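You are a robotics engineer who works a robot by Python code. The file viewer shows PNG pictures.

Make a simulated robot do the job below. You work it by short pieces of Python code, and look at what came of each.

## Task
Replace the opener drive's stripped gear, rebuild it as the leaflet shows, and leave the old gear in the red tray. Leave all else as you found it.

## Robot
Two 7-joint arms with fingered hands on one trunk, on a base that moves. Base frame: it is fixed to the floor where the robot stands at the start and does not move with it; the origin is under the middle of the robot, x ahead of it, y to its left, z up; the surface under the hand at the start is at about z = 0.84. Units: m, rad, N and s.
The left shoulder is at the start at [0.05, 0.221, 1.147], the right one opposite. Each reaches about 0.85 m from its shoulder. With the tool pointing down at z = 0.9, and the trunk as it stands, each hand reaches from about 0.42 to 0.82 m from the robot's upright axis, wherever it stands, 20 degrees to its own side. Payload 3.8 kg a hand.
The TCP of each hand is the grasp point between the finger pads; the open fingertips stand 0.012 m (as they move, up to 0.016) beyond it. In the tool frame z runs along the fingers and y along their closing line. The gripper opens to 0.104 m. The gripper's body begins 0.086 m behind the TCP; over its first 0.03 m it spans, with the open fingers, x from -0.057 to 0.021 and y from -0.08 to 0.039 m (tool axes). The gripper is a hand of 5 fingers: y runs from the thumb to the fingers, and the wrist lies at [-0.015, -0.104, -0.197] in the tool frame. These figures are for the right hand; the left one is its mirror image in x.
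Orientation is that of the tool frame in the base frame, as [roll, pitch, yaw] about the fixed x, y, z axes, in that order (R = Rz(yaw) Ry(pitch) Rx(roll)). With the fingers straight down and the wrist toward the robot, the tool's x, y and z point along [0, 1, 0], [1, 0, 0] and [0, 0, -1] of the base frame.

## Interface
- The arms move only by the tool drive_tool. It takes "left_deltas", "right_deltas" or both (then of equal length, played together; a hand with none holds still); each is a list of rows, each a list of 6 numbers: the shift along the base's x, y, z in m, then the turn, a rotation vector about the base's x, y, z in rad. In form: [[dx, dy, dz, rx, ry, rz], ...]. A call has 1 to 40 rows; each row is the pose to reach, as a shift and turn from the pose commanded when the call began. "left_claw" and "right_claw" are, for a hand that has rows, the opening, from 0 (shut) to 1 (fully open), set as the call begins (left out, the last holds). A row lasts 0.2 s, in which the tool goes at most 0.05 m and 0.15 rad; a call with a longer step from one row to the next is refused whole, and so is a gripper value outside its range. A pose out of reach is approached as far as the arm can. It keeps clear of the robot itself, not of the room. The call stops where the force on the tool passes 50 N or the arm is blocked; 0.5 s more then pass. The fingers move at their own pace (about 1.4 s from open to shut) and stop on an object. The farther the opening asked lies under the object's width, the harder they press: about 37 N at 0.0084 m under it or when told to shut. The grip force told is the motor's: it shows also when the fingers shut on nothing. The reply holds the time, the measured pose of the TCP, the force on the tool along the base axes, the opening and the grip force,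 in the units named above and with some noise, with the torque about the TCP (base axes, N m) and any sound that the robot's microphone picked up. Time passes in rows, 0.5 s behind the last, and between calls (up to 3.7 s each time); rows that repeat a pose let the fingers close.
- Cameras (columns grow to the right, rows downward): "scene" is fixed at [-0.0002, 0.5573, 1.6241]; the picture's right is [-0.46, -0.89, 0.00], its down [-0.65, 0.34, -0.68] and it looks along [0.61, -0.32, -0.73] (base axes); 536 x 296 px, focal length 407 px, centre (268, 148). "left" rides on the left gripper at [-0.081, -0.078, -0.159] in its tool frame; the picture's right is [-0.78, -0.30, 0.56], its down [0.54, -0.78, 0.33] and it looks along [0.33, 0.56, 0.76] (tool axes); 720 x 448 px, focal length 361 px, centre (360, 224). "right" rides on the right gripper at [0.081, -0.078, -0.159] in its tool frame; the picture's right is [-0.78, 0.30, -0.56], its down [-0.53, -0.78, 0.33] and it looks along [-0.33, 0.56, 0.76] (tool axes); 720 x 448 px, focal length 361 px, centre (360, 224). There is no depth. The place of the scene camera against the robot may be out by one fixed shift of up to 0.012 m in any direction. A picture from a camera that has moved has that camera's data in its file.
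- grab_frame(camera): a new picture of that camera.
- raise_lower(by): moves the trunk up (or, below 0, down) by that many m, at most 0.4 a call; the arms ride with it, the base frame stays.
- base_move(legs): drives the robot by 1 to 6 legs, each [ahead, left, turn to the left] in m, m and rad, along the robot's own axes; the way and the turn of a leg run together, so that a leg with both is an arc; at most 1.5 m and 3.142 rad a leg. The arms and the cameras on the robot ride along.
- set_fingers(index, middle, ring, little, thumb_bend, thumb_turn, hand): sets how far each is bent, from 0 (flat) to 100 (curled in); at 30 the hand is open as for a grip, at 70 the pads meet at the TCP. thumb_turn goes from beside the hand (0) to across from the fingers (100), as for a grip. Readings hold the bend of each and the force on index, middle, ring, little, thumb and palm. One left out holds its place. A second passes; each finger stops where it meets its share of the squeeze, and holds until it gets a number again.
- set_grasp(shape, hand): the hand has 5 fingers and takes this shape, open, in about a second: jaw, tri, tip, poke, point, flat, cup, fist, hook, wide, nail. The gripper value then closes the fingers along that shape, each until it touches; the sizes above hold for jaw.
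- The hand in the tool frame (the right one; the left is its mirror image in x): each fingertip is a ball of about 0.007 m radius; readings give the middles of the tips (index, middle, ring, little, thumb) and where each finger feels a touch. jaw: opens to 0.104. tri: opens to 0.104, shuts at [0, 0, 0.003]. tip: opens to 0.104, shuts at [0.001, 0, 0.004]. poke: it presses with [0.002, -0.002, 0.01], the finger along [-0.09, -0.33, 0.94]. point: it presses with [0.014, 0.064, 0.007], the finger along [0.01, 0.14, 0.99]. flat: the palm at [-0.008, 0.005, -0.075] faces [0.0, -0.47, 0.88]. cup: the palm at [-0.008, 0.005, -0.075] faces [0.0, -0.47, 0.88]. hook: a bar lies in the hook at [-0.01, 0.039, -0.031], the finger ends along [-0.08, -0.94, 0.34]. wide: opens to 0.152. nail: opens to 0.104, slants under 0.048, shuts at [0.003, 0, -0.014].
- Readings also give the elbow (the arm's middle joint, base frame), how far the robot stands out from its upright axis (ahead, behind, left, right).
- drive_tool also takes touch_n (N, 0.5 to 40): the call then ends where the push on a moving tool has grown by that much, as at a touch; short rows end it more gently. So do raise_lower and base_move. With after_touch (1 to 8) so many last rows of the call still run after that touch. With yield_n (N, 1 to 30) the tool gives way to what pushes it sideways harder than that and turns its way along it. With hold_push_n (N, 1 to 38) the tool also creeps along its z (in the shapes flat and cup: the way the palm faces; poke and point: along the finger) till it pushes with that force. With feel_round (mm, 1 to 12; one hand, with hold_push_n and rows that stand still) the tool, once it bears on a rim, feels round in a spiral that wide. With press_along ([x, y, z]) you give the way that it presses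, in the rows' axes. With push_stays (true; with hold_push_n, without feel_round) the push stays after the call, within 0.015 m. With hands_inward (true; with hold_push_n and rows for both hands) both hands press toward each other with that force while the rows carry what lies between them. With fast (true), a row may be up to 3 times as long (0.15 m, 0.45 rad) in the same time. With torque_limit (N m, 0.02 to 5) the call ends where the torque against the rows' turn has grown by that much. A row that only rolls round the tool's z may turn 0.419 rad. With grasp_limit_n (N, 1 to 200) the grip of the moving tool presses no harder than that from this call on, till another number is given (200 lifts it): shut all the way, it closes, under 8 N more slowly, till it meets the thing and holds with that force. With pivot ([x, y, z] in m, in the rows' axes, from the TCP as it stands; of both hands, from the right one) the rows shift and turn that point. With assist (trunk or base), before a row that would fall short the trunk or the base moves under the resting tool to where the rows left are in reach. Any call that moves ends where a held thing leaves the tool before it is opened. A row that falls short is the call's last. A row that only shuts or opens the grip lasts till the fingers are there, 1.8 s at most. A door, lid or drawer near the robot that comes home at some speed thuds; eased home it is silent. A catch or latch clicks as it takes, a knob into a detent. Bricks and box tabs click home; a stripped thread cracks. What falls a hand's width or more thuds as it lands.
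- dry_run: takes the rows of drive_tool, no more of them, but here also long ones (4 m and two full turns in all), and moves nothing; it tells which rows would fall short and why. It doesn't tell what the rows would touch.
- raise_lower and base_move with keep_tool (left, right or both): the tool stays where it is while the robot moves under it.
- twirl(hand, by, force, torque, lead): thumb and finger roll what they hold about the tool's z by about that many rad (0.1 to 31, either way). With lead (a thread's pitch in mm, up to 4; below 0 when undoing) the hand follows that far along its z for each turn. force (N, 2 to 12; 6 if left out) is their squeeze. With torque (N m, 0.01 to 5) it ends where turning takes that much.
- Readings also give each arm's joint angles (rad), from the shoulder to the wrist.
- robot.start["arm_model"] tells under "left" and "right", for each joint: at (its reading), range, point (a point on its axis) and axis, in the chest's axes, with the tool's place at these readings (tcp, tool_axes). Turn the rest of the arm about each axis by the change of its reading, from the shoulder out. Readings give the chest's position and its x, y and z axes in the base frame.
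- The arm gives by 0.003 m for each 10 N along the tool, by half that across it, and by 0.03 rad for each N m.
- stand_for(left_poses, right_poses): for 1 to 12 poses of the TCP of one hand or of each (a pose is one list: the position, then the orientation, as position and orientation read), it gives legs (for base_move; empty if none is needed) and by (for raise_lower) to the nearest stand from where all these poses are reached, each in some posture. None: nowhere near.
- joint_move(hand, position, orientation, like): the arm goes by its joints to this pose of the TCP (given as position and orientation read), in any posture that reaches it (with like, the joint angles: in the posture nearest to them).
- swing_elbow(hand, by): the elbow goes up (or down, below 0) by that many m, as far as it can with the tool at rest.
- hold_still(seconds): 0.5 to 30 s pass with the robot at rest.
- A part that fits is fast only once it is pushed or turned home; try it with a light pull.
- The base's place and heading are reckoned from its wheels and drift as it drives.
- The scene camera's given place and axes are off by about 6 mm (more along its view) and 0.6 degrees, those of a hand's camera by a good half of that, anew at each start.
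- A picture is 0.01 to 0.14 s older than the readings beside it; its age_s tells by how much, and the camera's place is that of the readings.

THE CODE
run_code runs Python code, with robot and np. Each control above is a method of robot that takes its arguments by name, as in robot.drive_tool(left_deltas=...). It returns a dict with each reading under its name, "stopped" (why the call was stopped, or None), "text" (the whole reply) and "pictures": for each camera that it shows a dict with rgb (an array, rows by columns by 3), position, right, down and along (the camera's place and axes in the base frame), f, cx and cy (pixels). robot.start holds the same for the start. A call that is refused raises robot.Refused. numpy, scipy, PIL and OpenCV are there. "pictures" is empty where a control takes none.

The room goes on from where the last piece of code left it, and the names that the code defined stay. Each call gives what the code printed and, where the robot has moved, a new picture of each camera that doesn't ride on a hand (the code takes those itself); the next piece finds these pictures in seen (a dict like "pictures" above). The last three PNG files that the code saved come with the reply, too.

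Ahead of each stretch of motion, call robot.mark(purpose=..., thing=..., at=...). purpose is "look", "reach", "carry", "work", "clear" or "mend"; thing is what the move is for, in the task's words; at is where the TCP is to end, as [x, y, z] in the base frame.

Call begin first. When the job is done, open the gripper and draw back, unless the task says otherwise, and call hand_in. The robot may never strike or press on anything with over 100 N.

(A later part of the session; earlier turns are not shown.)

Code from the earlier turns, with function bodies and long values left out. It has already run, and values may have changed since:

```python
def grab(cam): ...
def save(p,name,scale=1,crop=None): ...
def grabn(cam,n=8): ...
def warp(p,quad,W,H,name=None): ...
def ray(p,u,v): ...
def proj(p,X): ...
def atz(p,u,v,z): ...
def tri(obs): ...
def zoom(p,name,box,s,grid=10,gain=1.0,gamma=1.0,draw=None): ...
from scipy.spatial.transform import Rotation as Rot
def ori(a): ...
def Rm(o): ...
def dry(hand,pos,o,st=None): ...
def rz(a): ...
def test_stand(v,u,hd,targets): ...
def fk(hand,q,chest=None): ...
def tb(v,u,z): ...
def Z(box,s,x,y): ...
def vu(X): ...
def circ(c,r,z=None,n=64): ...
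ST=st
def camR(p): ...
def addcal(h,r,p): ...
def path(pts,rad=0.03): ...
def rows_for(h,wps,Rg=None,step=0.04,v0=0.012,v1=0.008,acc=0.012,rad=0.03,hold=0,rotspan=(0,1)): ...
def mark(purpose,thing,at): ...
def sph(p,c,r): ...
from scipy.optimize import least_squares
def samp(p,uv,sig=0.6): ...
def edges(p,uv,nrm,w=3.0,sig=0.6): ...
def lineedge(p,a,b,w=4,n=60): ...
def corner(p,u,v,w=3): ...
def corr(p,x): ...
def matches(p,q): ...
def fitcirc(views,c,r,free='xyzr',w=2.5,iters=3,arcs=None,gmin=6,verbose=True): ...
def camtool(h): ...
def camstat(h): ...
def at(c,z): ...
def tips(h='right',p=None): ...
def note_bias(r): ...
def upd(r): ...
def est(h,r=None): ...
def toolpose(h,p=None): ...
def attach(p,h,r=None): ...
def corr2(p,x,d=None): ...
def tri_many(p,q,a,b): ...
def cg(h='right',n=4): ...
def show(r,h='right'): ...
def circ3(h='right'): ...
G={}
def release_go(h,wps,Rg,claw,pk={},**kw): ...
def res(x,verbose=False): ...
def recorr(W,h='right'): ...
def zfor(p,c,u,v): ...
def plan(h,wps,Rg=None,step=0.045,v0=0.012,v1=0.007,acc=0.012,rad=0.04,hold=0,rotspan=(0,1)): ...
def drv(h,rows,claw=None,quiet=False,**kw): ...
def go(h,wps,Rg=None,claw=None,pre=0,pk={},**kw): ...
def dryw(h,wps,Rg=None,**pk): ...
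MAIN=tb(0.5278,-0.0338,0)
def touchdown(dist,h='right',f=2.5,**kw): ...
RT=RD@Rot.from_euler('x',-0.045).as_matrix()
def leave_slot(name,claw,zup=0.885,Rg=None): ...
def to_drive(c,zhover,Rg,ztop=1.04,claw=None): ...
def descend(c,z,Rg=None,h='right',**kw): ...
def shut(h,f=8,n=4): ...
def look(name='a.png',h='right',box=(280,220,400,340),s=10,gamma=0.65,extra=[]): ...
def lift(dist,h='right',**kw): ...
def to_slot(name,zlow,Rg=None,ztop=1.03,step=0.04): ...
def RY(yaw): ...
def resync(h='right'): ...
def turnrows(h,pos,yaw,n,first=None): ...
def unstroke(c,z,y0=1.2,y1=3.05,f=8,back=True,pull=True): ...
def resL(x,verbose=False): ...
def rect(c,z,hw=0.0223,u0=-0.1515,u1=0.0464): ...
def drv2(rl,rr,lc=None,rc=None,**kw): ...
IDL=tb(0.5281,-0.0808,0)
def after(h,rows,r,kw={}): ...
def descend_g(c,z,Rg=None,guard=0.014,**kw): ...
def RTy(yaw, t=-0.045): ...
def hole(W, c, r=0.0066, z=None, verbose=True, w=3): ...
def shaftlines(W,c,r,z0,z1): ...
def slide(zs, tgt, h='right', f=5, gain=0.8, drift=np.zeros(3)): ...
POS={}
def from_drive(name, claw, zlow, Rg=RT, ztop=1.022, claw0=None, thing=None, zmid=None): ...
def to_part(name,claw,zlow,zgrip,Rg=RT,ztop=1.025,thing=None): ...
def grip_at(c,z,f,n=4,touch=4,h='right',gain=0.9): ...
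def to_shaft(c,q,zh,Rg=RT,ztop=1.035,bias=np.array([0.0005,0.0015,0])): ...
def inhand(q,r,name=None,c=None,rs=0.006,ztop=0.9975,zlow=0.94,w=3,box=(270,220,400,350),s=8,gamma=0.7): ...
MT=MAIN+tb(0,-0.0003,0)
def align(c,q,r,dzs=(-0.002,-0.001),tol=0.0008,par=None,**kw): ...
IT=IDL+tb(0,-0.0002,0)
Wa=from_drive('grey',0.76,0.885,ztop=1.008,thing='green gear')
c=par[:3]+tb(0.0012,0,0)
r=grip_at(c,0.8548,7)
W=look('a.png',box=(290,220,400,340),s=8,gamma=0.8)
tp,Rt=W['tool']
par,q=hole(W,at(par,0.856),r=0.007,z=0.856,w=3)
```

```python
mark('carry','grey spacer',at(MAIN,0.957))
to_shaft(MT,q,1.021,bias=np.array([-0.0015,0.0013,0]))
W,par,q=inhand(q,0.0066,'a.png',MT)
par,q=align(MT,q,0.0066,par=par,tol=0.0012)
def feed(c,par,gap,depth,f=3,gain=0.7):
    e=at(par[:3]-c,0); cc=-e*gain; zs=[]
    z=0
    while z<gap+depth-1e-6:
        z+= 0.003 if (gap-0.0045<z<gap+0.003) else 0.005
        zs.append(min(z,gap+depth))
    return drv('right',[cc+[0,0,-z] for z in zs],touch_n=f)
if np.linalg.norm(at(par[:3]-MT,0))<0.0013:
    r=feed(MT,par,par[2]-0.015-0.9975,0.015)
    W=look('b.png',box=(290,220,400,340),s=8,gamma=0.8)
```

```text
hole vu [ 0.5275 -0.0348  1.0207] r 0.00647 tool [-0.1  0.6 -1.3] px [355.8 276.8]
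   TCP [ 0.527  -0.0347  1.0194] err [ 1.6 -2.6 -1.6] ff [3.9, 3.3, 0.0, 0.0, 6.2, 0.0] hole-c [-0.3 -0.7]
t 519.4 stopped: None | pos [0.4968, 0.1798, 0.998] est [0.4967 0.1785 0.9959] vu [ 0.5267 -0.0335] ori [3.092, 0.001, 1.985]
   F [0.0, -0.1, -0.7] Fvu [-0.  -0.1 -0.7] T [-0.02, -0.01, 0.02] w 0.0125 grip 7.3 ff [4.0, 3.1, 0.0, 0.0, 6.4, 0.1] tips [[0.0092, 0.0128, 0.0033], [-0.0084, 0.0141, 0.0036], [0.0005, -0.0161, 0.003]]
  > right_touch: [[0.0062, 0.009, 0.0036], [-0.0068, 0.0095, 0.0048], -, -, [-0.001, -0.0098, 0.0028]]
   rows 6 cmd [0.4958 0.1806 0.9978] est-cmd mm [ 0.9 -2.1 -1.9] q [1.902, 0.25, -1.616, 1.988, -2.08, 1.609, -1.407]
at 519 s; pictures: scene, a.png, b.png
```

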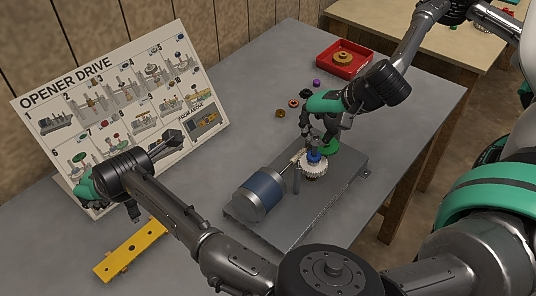

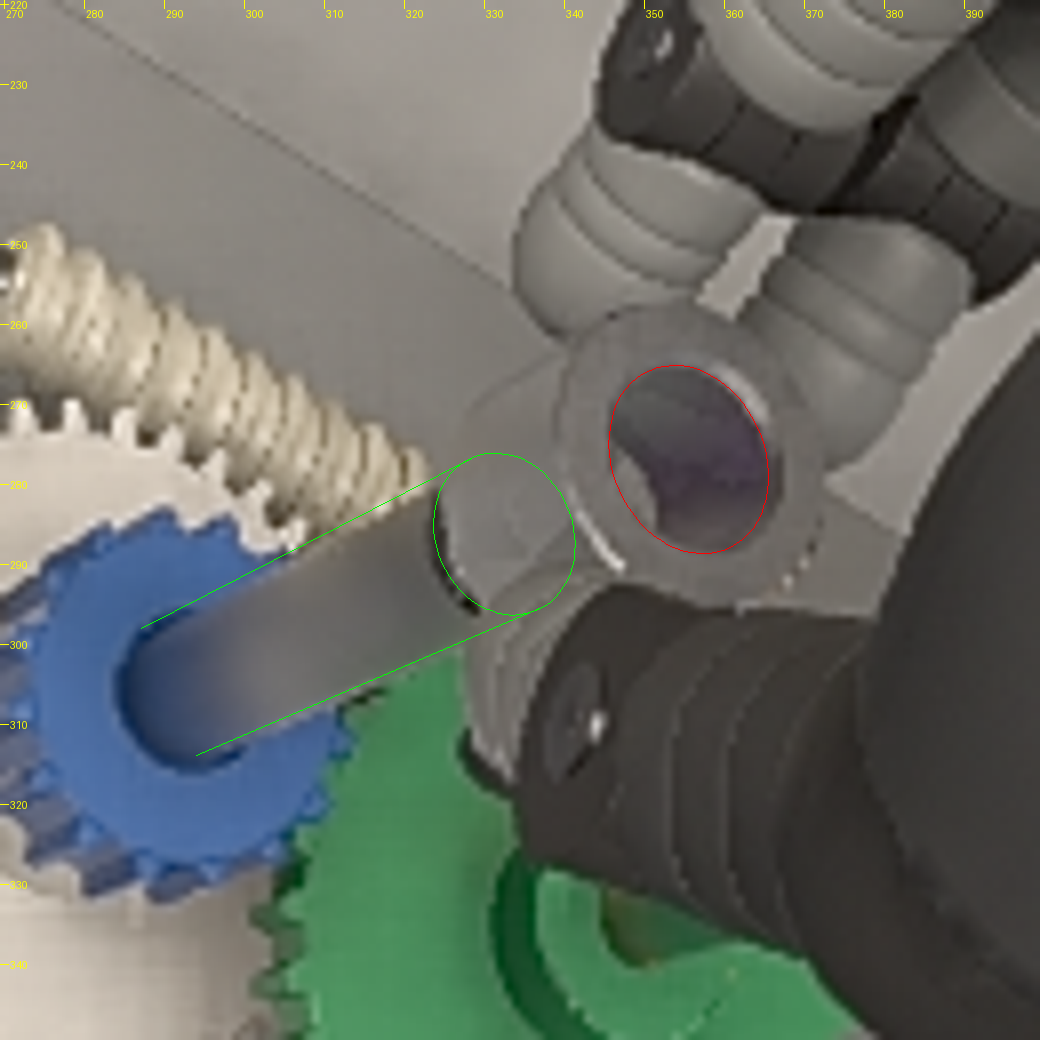

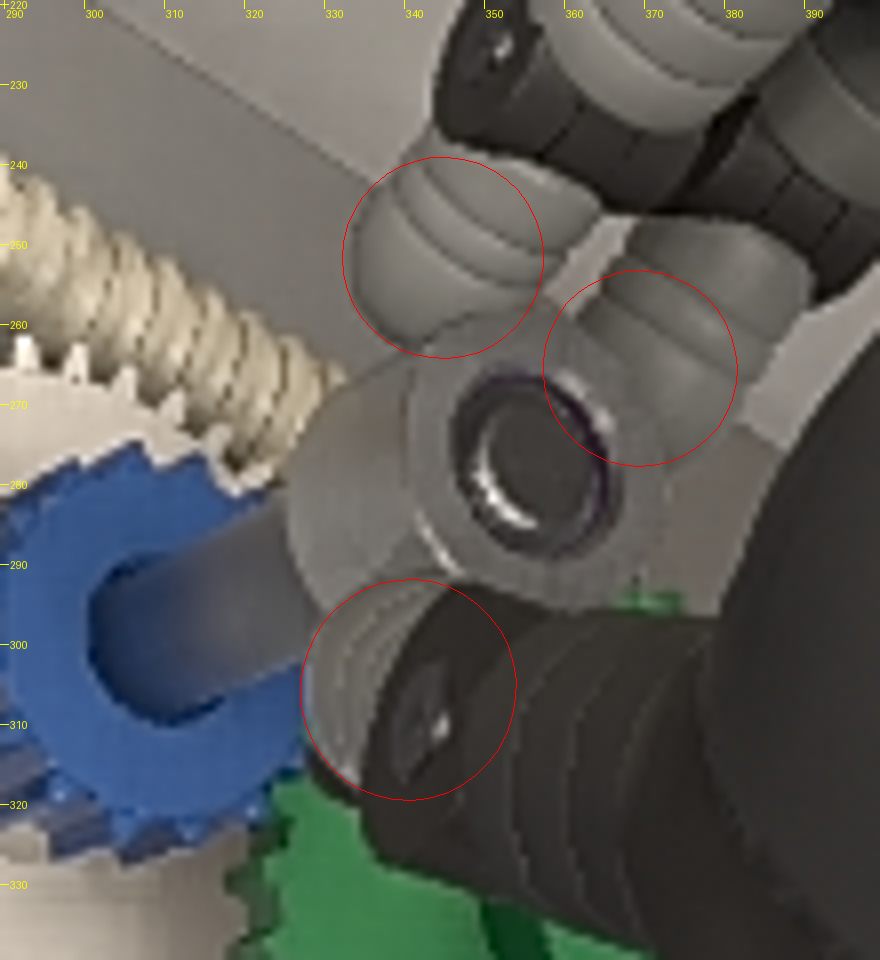

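```python
tgt=MT-at(RT@q,0)
r=slide([0.953],tgt,f=4)
z=est('right')[0][2]; print(z)
W=look('a.png',box=(260,200,420,360),s=6,gamma=0.8); G['grey2']['seated']=W
if r['stopped'] and z<0.9592:
    Wa=from_drive('red',0.40,0.885,thing='grey spacer')
    zoom(Wa,'b.png',(200,220,380,380),6,gamma=0.8)
    to_part('red',0.42,0.878,0.8535,thing='red spacer')
    W=look('c.png',box=(270,220,400,350),s=8,gamma=0.8,extra=[(circ(POS['red'],0.0044),(0,255,0))])
    par,q=hole(W,POS['red'],r=0.0044,z=0.8525)
```

```text
t 522.0 [ 0.5275 -0.0333  0.956 ] F [-0.4 -1.1  2.5] T [-0.01, 0.01, -0.01] ff [3.5, 3.2, 0.0, 0.0, 6.2, 0.0] err [ 1.  -1.4  0. ] STOP []
0.9560378729951431
t 526.7 stopped: None | pos [0.6929, 0.0039, 0.8766] est [0.6929 0.0044 0.8765] vu [ 0.6377 -0.2712] ori [3.095, -0.003, 1.98]
   F [-0.6, 0.9, 0.7] Fvu [-0.2  1.1  0.7] T [0.04, 0.02, 0.01] w 0.0425 grip 0.1 ff [0.0, 0.0, 0.0, 0.0, 0.1, 0.0] tips [[0.0091, 0.0281, 0.0035], [-0.0086, 0.0294, 0.0035], [0.0005, -0.0299, 0.0035]]
   rows 10 cmd [0.692  0.0069 0.878 ] est-cmd mm [ 0.9 -2.5 -1.5] q [1.665, 0.946, -1.77, 2.002, -2.37, 1.1, -1.836]
hole vu [ 0.6377 -0.2679  0.8525] r 0.00439 tool [ 3.3 -1.1 24. ] px [326.8 285.9]
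at 527 s; pictures: scene, a.png, b.png, c.png
```

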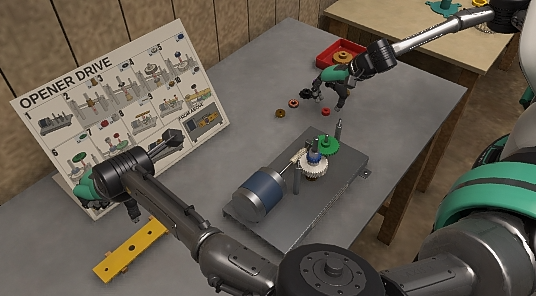

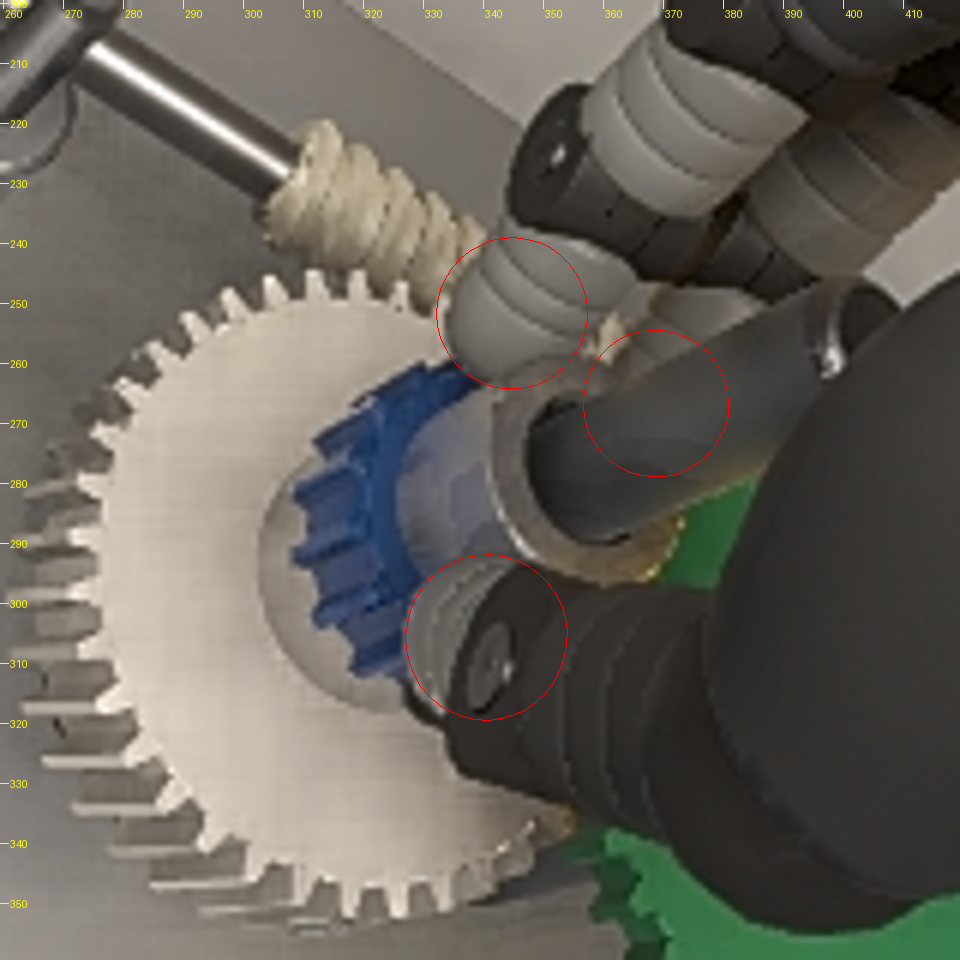

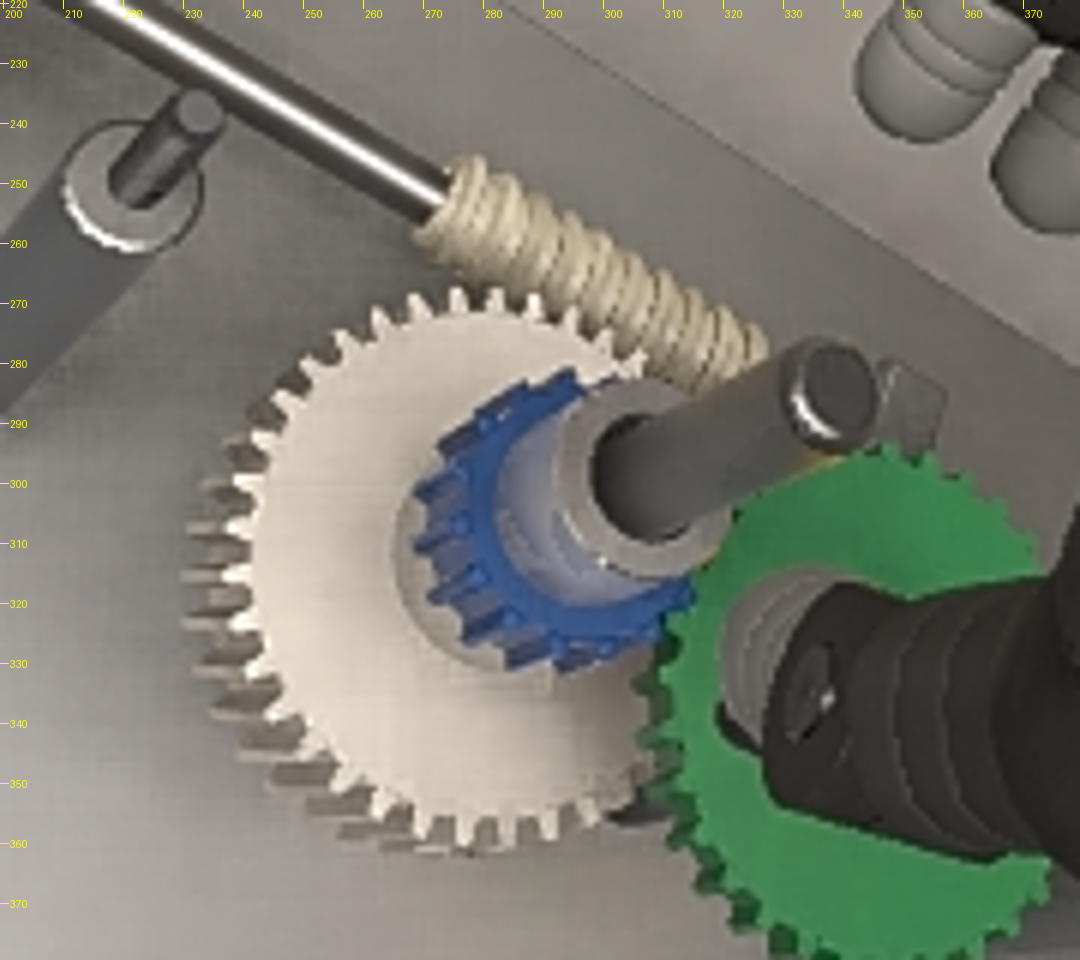

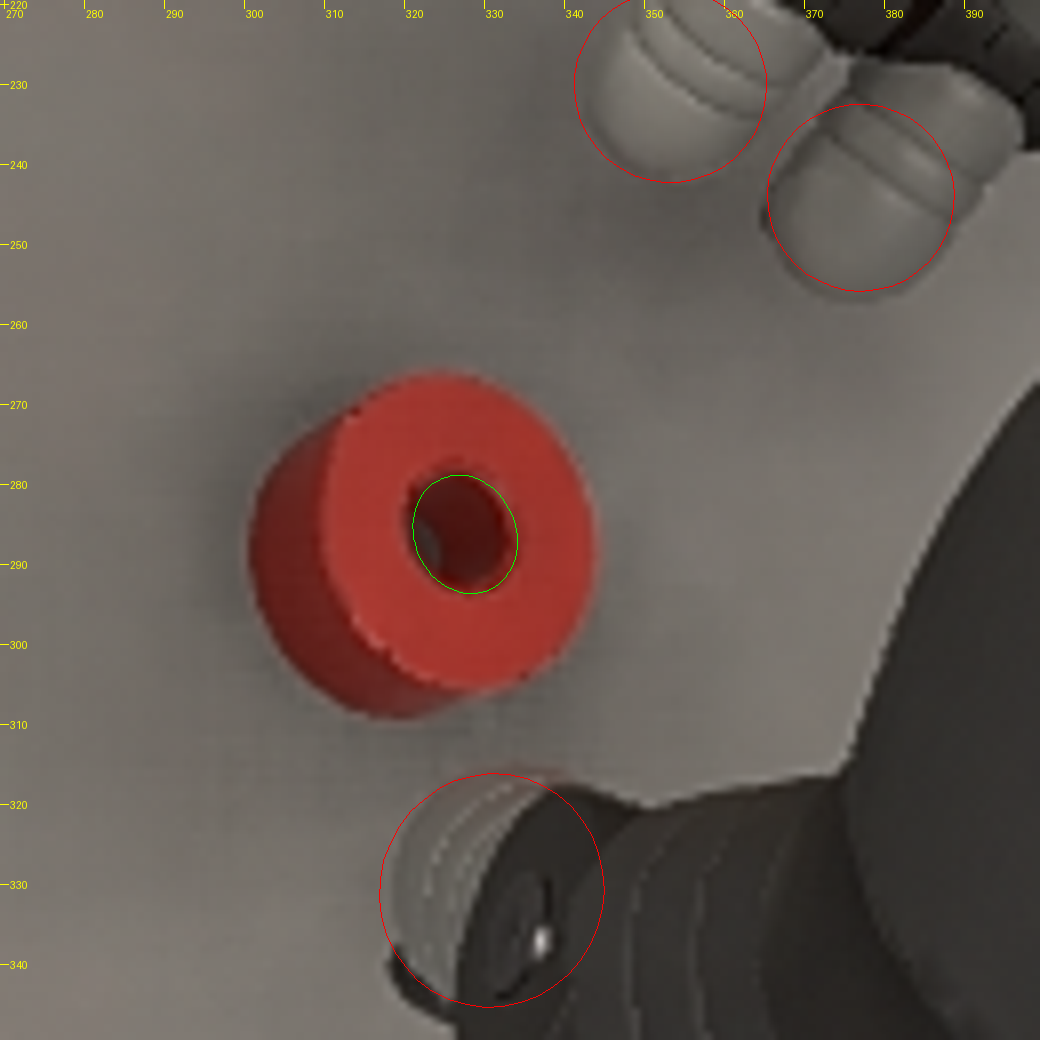

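```python
c=par[:3]+tb(0.0008,0,0)
r=grip_at(c,0.8535,7)
W=cg(); tp,Rt=W['tool']
par,q=hole(W,at(par,0.8525),r=0.0044,z=0.8525,w=4)
G['red2']={'p':tp,'W':W,'q':q}
zoom(W,'b.png',(290,220,400,340),8,gamma=0.8,draw=[(circ(par[:3],par[3]),(255,255,0)),(circ(par[:3],0.012,0.841),(0,255,0)),(circ(par[:3],0.012,0.8525),(0,255,0))])
ff=r['right_finger forces']
if min(ff[0],ff[1])>1.2 and ff[4]>4 and abs(par[3]-0.0044)<0.0006:
    mark('carry','red spacer',at(IDL,0.959))
    to_shaft(IT,q,0.989,ztop=1.02,bias=np.array([-0.0012,0.0016,0]))
    W,par,q=inhand(q,0.0044,'a.png',IT,rs=0.004,ztop=0.968,zlow=0.9475)
```

```text
down [ 0.6387 -0.2677  0.8542] None [0.4, 0.1, -0.7]
grip t 530.6 [ 0.639  -0.2667  0.8551] ff [2.4, 3.7, 0.0, 0.0, 5.4, 0.1] w 0.0159 F [0.19, 0.01, 0.47] touch [[0.0055, 0.0112, 0.0037], [-0.0076, 0.012, 0.0039], None, None, [-0.0008, -0.011, 0.0046]]
hole vu [ 0.6395 -0.2683  0.8525] r 0.0043 tool [-1.7  0.4  2.6] px [354.  280.1]
hole vu [ 0.527  -0.0802  0.986 ] r 0.00447 tool [-2.5  0.6  2.6] px [355.3 280.5]
   TCP [ 0.5263 -0.0778  0.9886] err [-0.6 -0.7 -0.4] ff [2.5, 4.4, 0.0, 0.0, 7.1, 0.0] hole-c [-1.1  0.8]
at 534 s; pictures: scene, b.png, a.png
```

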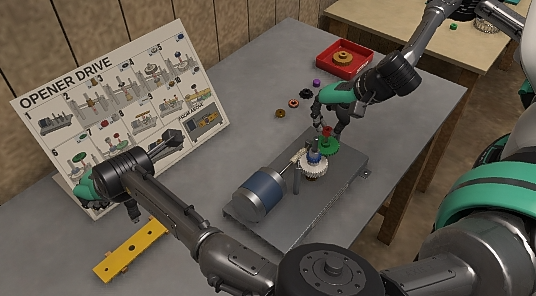

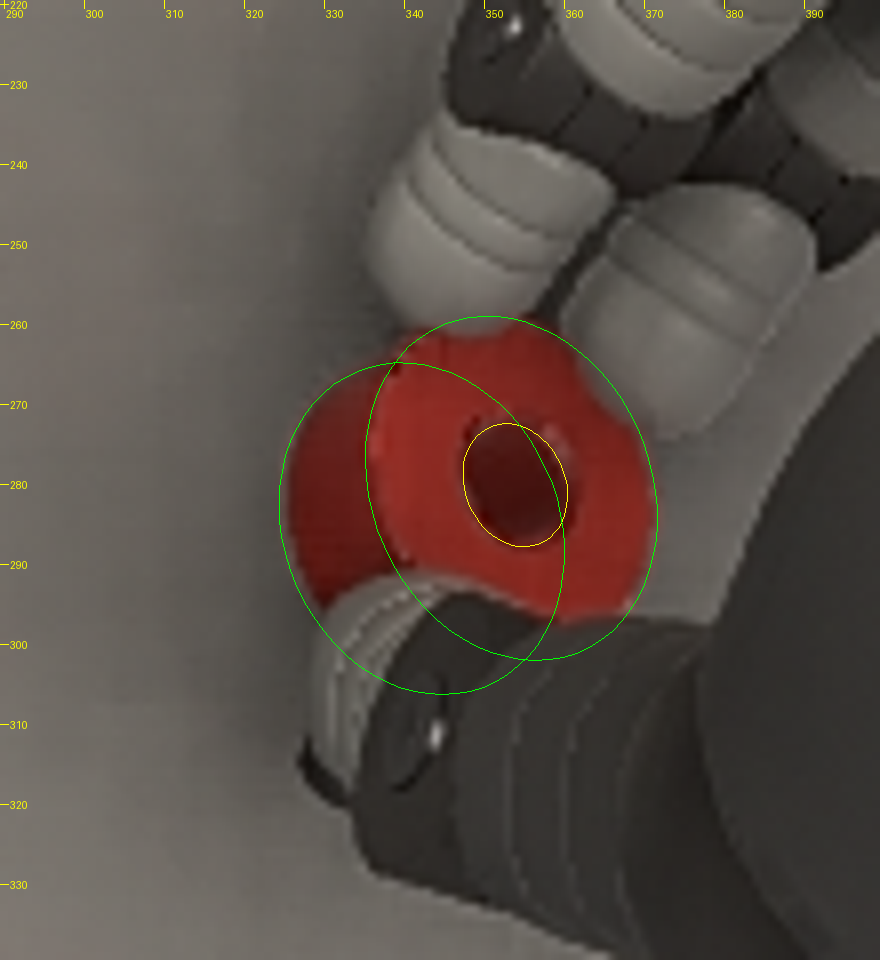

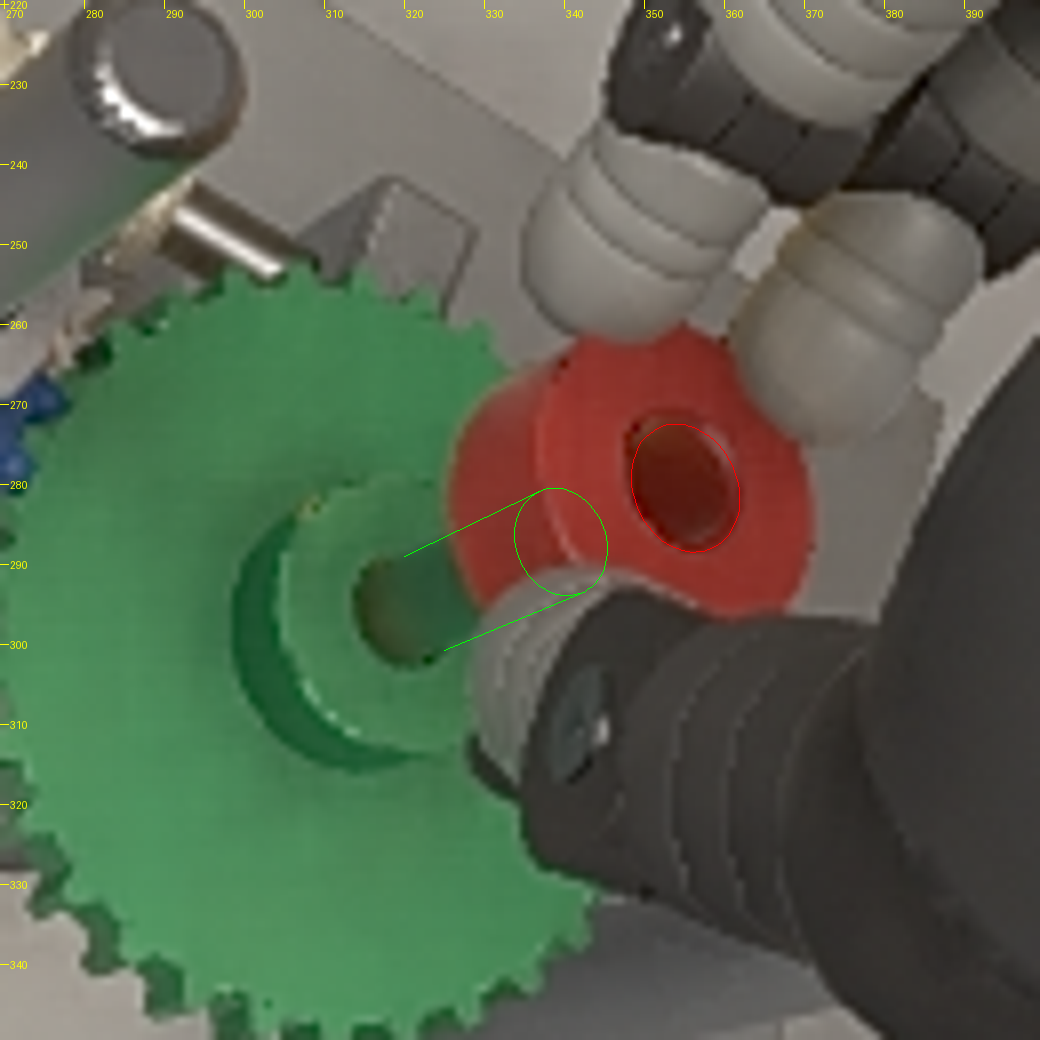

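```python
r=feed(IT,par,0.0065,0.008,gain=0.8)
if not r['stopped']:
    r=slide([0.956],IT-at(RT@q,0),f=4,gain=0.5)
W=look('a.png',box=(260,200,420,360),s=6,gamma=0.8); G['red2']['seated']=W
zoom(G['red']['W'],'b.png',(260,200,420,360),6,gamma=0.8)
```

```text
t 534.8 stopped: stopped in row 4 (right hand): the force on the tool changed by as much as was asked; the commanded pose now lies on the row's line, as far along as the tool got | pos [0.5146, 0.1384, 0.9831] est [0.5133 0.138  0.9812] vu [ 0.5259 -0.0773] ori [3.093, 0.0, 1.977]
   F [-0.6, -0.7, -0.3] Fvu [-0.8 -0.4 -0.3] T [-0.01, 0.01, 0.0] w 0.0131 grip 7.0 ff [2.2, 3.3, 0.0, 0.0, 5.8, 0.0] tips [[0.0076, 0.014, 0.0042], [-0.009, 0.0145, 0.0042], [-0.0015, -0.0142, 0.0022]]
  > right_touch: [[0.006, 0.0106, 0.0079], [-0.0058, 0.0126, 0.0114], -, -, [-0.0025, -0.0092, 0.0048]]
  > stopped in row 4 (right hand): the force on the tool changed by as much as was asked; the commanded pose now lies on the row's line, as far along as the tool got
   rows 4 cmd [0.5155 0.1381 0.9812] est-cmd mm [-2.2 -0.2  0. ] q [1.869, 0.408, -1.642, 2.117, -2.129, 1.587, -1.419]
at 535 s; pictures: scene, a.png, b.png
```

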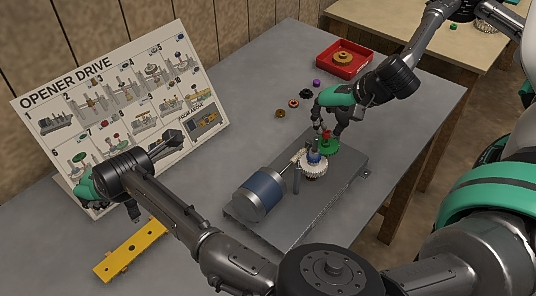

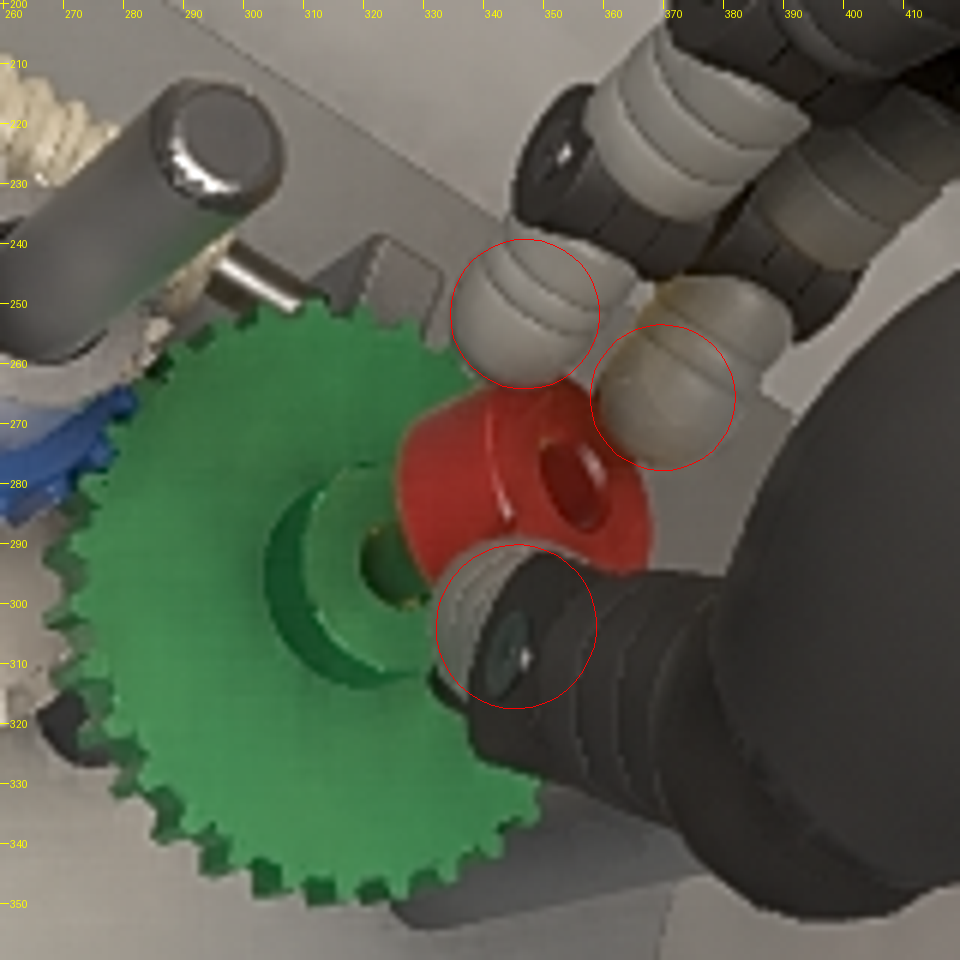

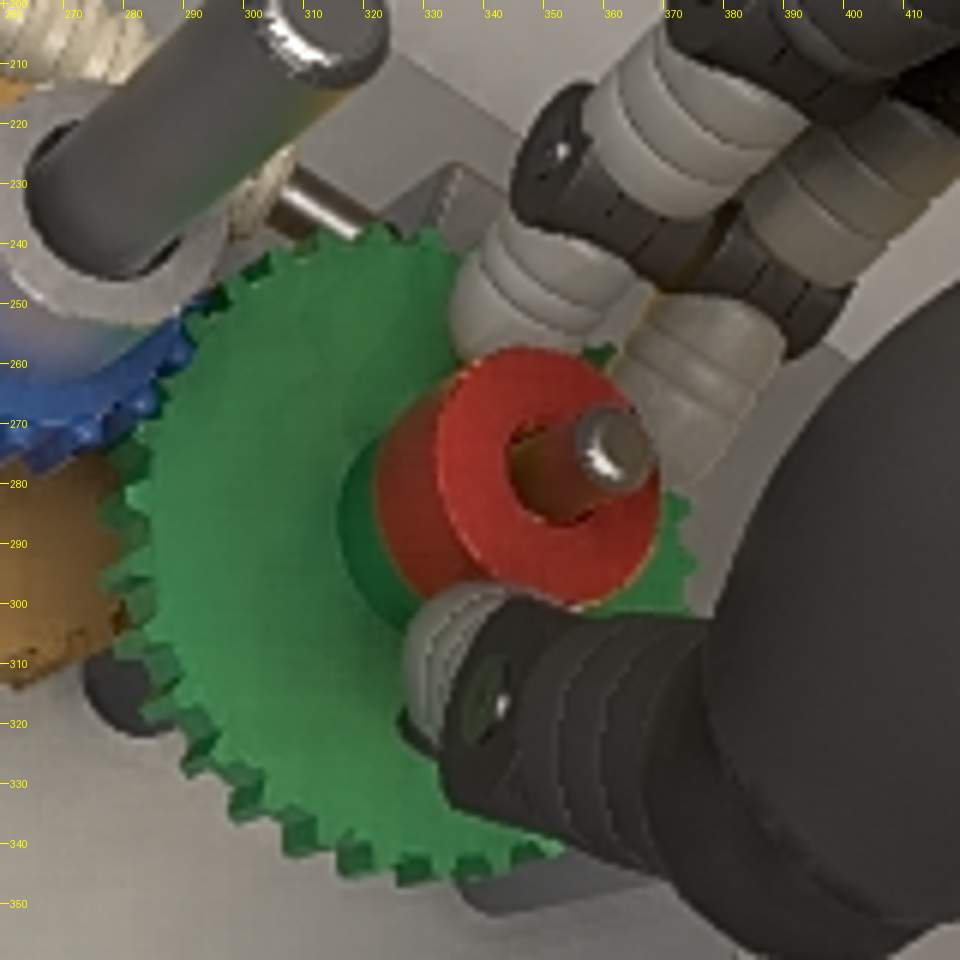

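```python
W=cg('right',8); Wr=W
print(ST['t'],ST['right_finger forces'],ST['right_touch'],ST['right_fingertips'],ST['right_force'],ST['right_width'],vu(est('right')[0]))
zoom(W,'a.png',(310,245,390,315),14,gamma=0.6,draw=[(circ(IT,0.004,0.968),(0,255,0))]+shaftlines(W,IT,0.004,0.9475,0.968))
S=grabn('scene',8); zoom(S,'b.png',(300,110,355,165),16,gamma=0.8)
L=cg('left',4); save(L,'c.png',2)
```

```text
534.8 [2.2, 3.3, 0.0, 0.0, 5.8, 0.0] [[0.006, 0.0106, 0.0079], [-0.0058, 0.0126, 0.0114], None, None, [-0.0025, -0.0092, 0.0048]] [[0.0076, 0.014, 0.0042], [-0.009, 0.0145, 0.0042], [-0.0249, -0.0039, -0.0646], [-0.0367, -0.0056, -0.0705], [-0.0015, -0.0142, 0.0022]] [-0.6, -0.7, -0.3] 0.0131 [ 0.5259 -0.0773  0.9812]
at 535 s; pictures: a.png, b.png, c.png
```

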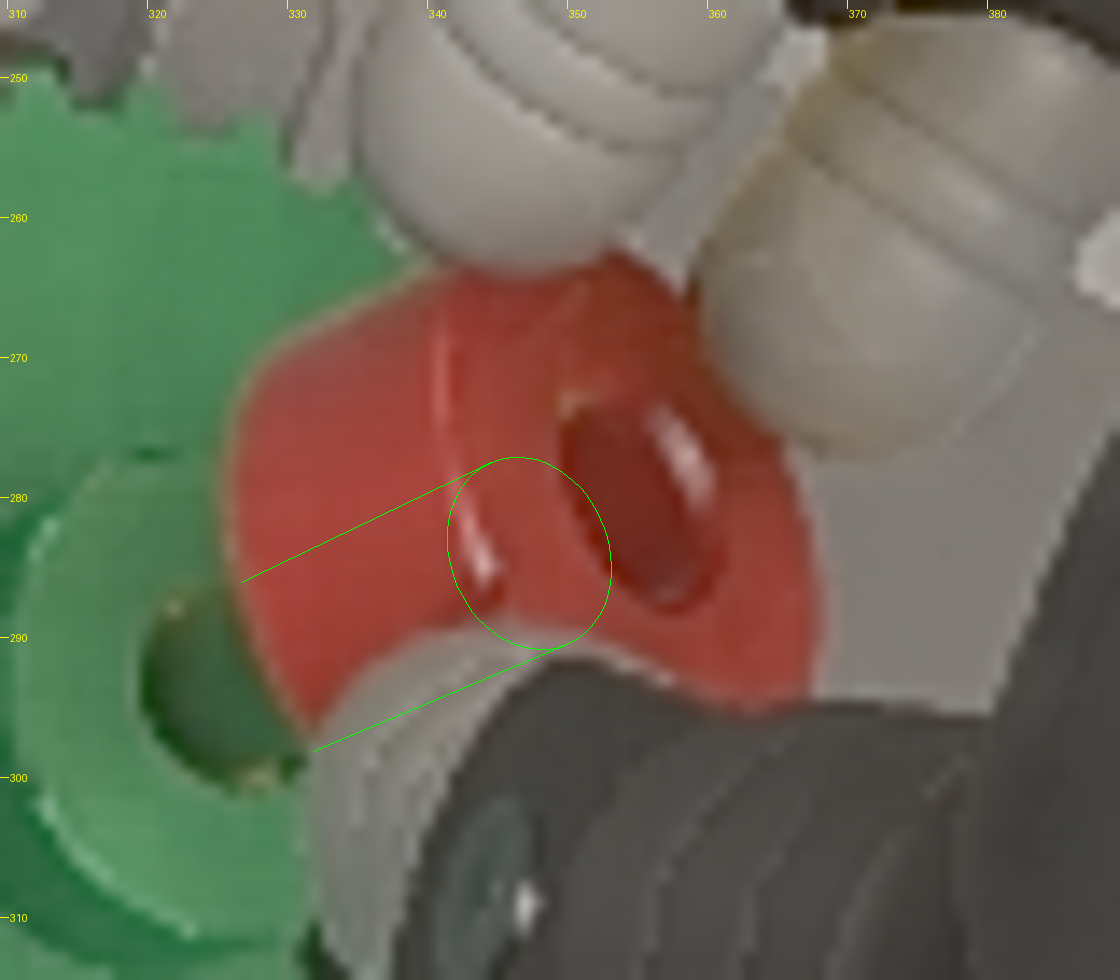

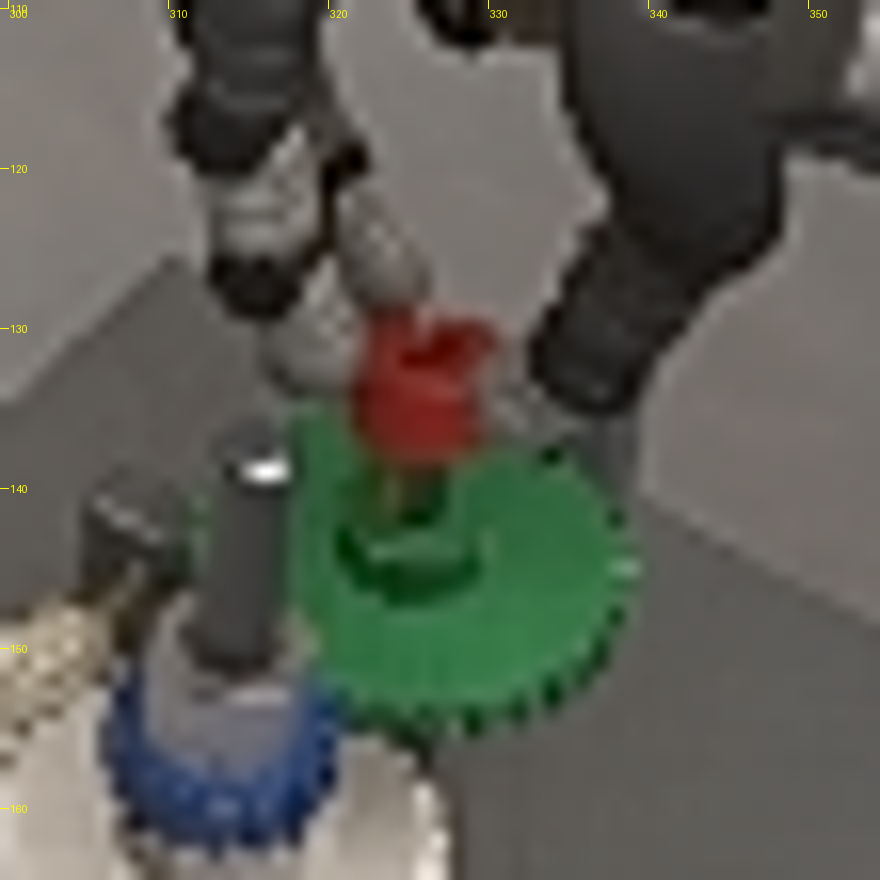

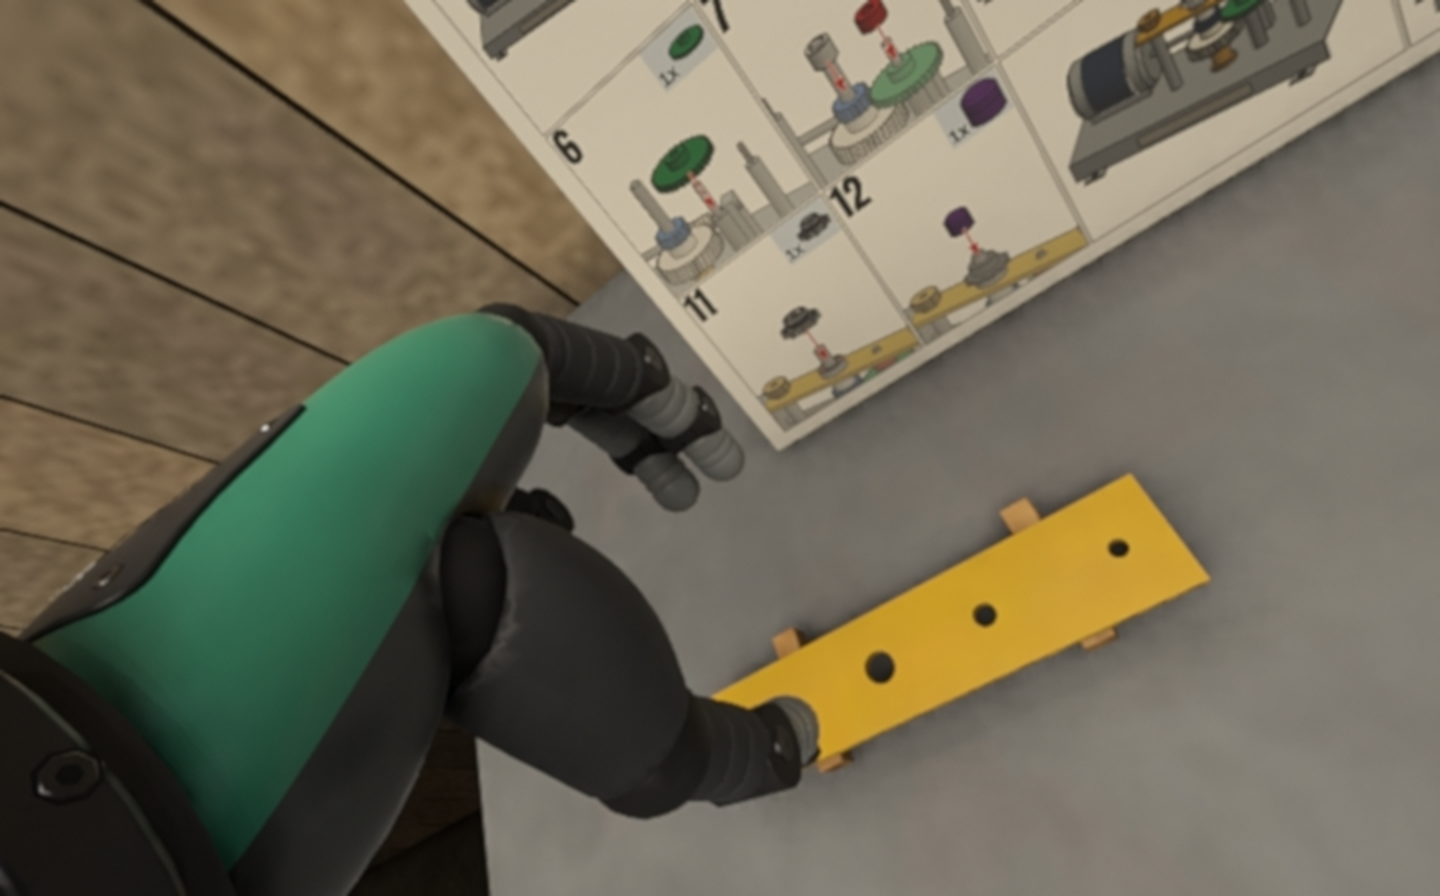

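```python
def zp(pts,box=(310,245),s=14): return np.array([[box[0]+x/s-0.5,box[1]+y/s-0.5] for x,y in pts])
top=zp([(438,340),(440,400),(453,480),(483,575),(785,450),(810,530),(823,600),(815,690),(620,250),(680,282)])
bot=zp([(260,362),(232,420),(225,490),(240,590),(275,680),(310,735)])
bore=zp([(560,420),(565,480),(600,560),(670,612),(720,570),(712,490),(665,415),(590,388)])
def cyl(x,r,h):
    n=Rot.from_rotvec([x[3],x[4],0]).as_matrix(); a=np.linspace(0,2*np.pi,361)
    return x[:3]+(np.stack([r*np.cos(a),r*np.sin(a),np.full(361,h)],1))@n.T, n[:,2]
def dmin(P,C): 
    d=np.linalg.norm(P[:,None]-C[None],axis=2); return d.min(1)
def cyl_dist(x,P,r=0.0117,h=0.0115):
    n=Rot.from_rotvec([x[3],x[4],0]).as_matrix(); L=(P-x[:3])@n; rho=np.hypot(L[0],L[1])
    dr=rho-r; dz=max(L[2],-h-L[2]); return (np.hypot(max(dr,0),max(dz,0))+min(max(dr,dz),0)),L
TP=tips('right')[[0,1,4]]
def res(x,wt):
    o=[dmin(top,proj(Wr,cyl(x,0.0115,0)[0])),dmin(bot,proj(Wr,cyl(x,0.0117,-0.0112)[0])),dmin(bore,proj(Wr,cyl(x,0.0049,0)[0]))]
    o.append([wt*(cyl_dist(x,P)[0]-0.0057)*1000 for P in TP])
    return np.concatenate(o)
for wt in (0,0.5):
    s_=least_squares(res,np.r_[at(IT,0.977),0.3,0.1],args=(wt,),x_scale=[.001]*3+[.1]*2,diff_step=1e-4)
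    x=s_.x; n=cyl(x,0.01,0)[1]; b=x[:3]-0.0115*n
    print(wt,'top',vu(x[:3]),'axis',vu(n),'tilt',np.degrees(np.arccos(n[2])).round(1),'bottom',vu(b),'b-IT',(vu(b-IT)*1000).round(1),'res',np.abs(s_.fun).max().round(2))
    print([ (round(cyl_dist(x,P)[0]*1000,1),(cyl_dist(x,P)[1]*1000).round(1)) for P in TP])
xs=x
zoom(Wr,'a.png',(310,245,390,315),14,gamma=0.6,draw=[(circ(IT,0.004,0.968),(0,255,0)),(cyl(x,0.0115,0)[0],(0,255,255)),(cyl(x,0.0117,-0.0115)[0],(255,255,0)),(cyl(x,0.0049,0)[0],(0,255,255)),(cyl(x,0.0045,-0.0115)[0],(255,255,0))])
print([vu(P) for P in TP])
```

```text
0 top [ 0.5277 -0.0802  0.9772] axis [ 0.2534 -0.1981  0.9469] tilt 18.8 bottom [ 0.5248 -0.0779  0.9664] b-IT [ -3.3   3.1 966.4] res 0.57
[(np.float64(4.7), array([ 6.9, 14.7,  1.4])), (np.float64(5.1), array([13.4, -0.3,  4.8])), (np.float64(3.9), array([-14.8,  -5.1,  -3.3]))]
0.5 top [ 0.5286 -0.081   0.9756] axis [ 0.245  -0.1939  0.9499] tilt 18.2 bottom [ 0.5258 -0.0788  0.9647] b-IT [ -2.3   2.2 964.7] res 0.61
[(np.float64(5.0), array([ 5.3, 15.1,  2.5])), (np.float64(5.9), array([11.9,  0.2,  5.9])), (np.float64(5.3), array([-16.4,  -4.6,  -2. ]))]
[array([ 0.5401, -0.0697,  0.9776]), array([ 0.5406, -0.0863,  0.9777]), array([ 0.5118, -0.0787,  0.9783])]
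at 535 s; pictures: a.png
```

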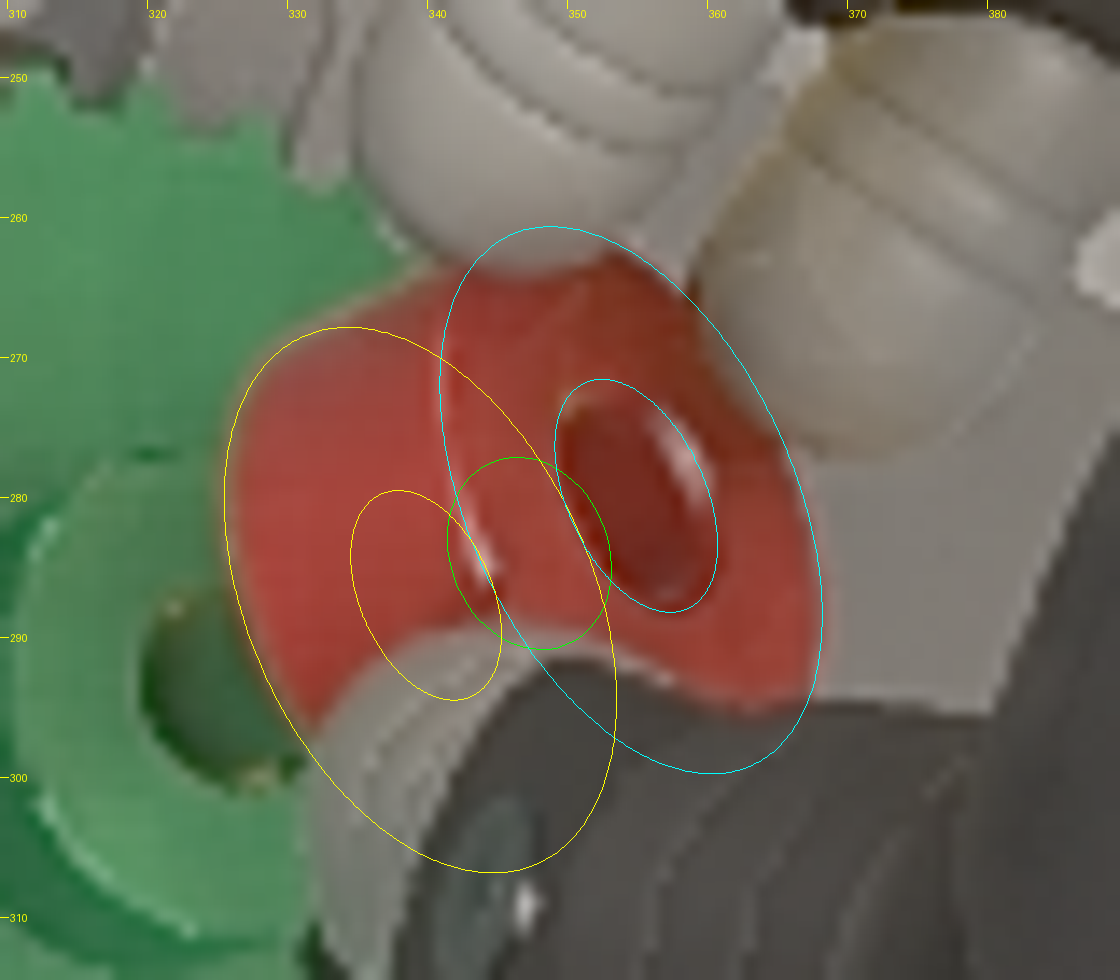

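```python
mark('mend','red spacer',est('right')[0])
r=drv('right',[[0,0,0]]*2,claw=0.31)
W=look('a.png',box=(260,200,420,360),s=6,gamma=0.8)
```

```text
t 536.6 stopped: None | pos [0.5157, 0.1368, 0.9823] est [0.5145 0.1371 0.9811] vu [ 0.5266 -0.0785] ori [3.093, -0.002, 1.977]
   F [0.4, 0.3, -0.5] Fvu [ 0.5  0.1 -0.5] T [-0.01, 0.01, -0.03] w 0.0314 grip 0.1 ff [0.0, 0.1, 0.0, 0.0, 0.0, 0.1] tips [[0.0089, 0.0232, 0.0044], [-0.0078, 0.0226, 0.0034], [-0.0004, -0.0245, 0.0032]]
  > left_mean force: [0.02, 0.16, -0.22]
  > right_mean force: [-0.27, -0.03, 0.38]
   rows 2 cmd [0.5155 0.1381 0.9812] est-cmd mm [-1.1 -1.  -0.1] q [1.869, 0.412, -1.642, 2.119, -2.129, 1.587, -1.419]
at 537 s; pictures: scene, a.png
```

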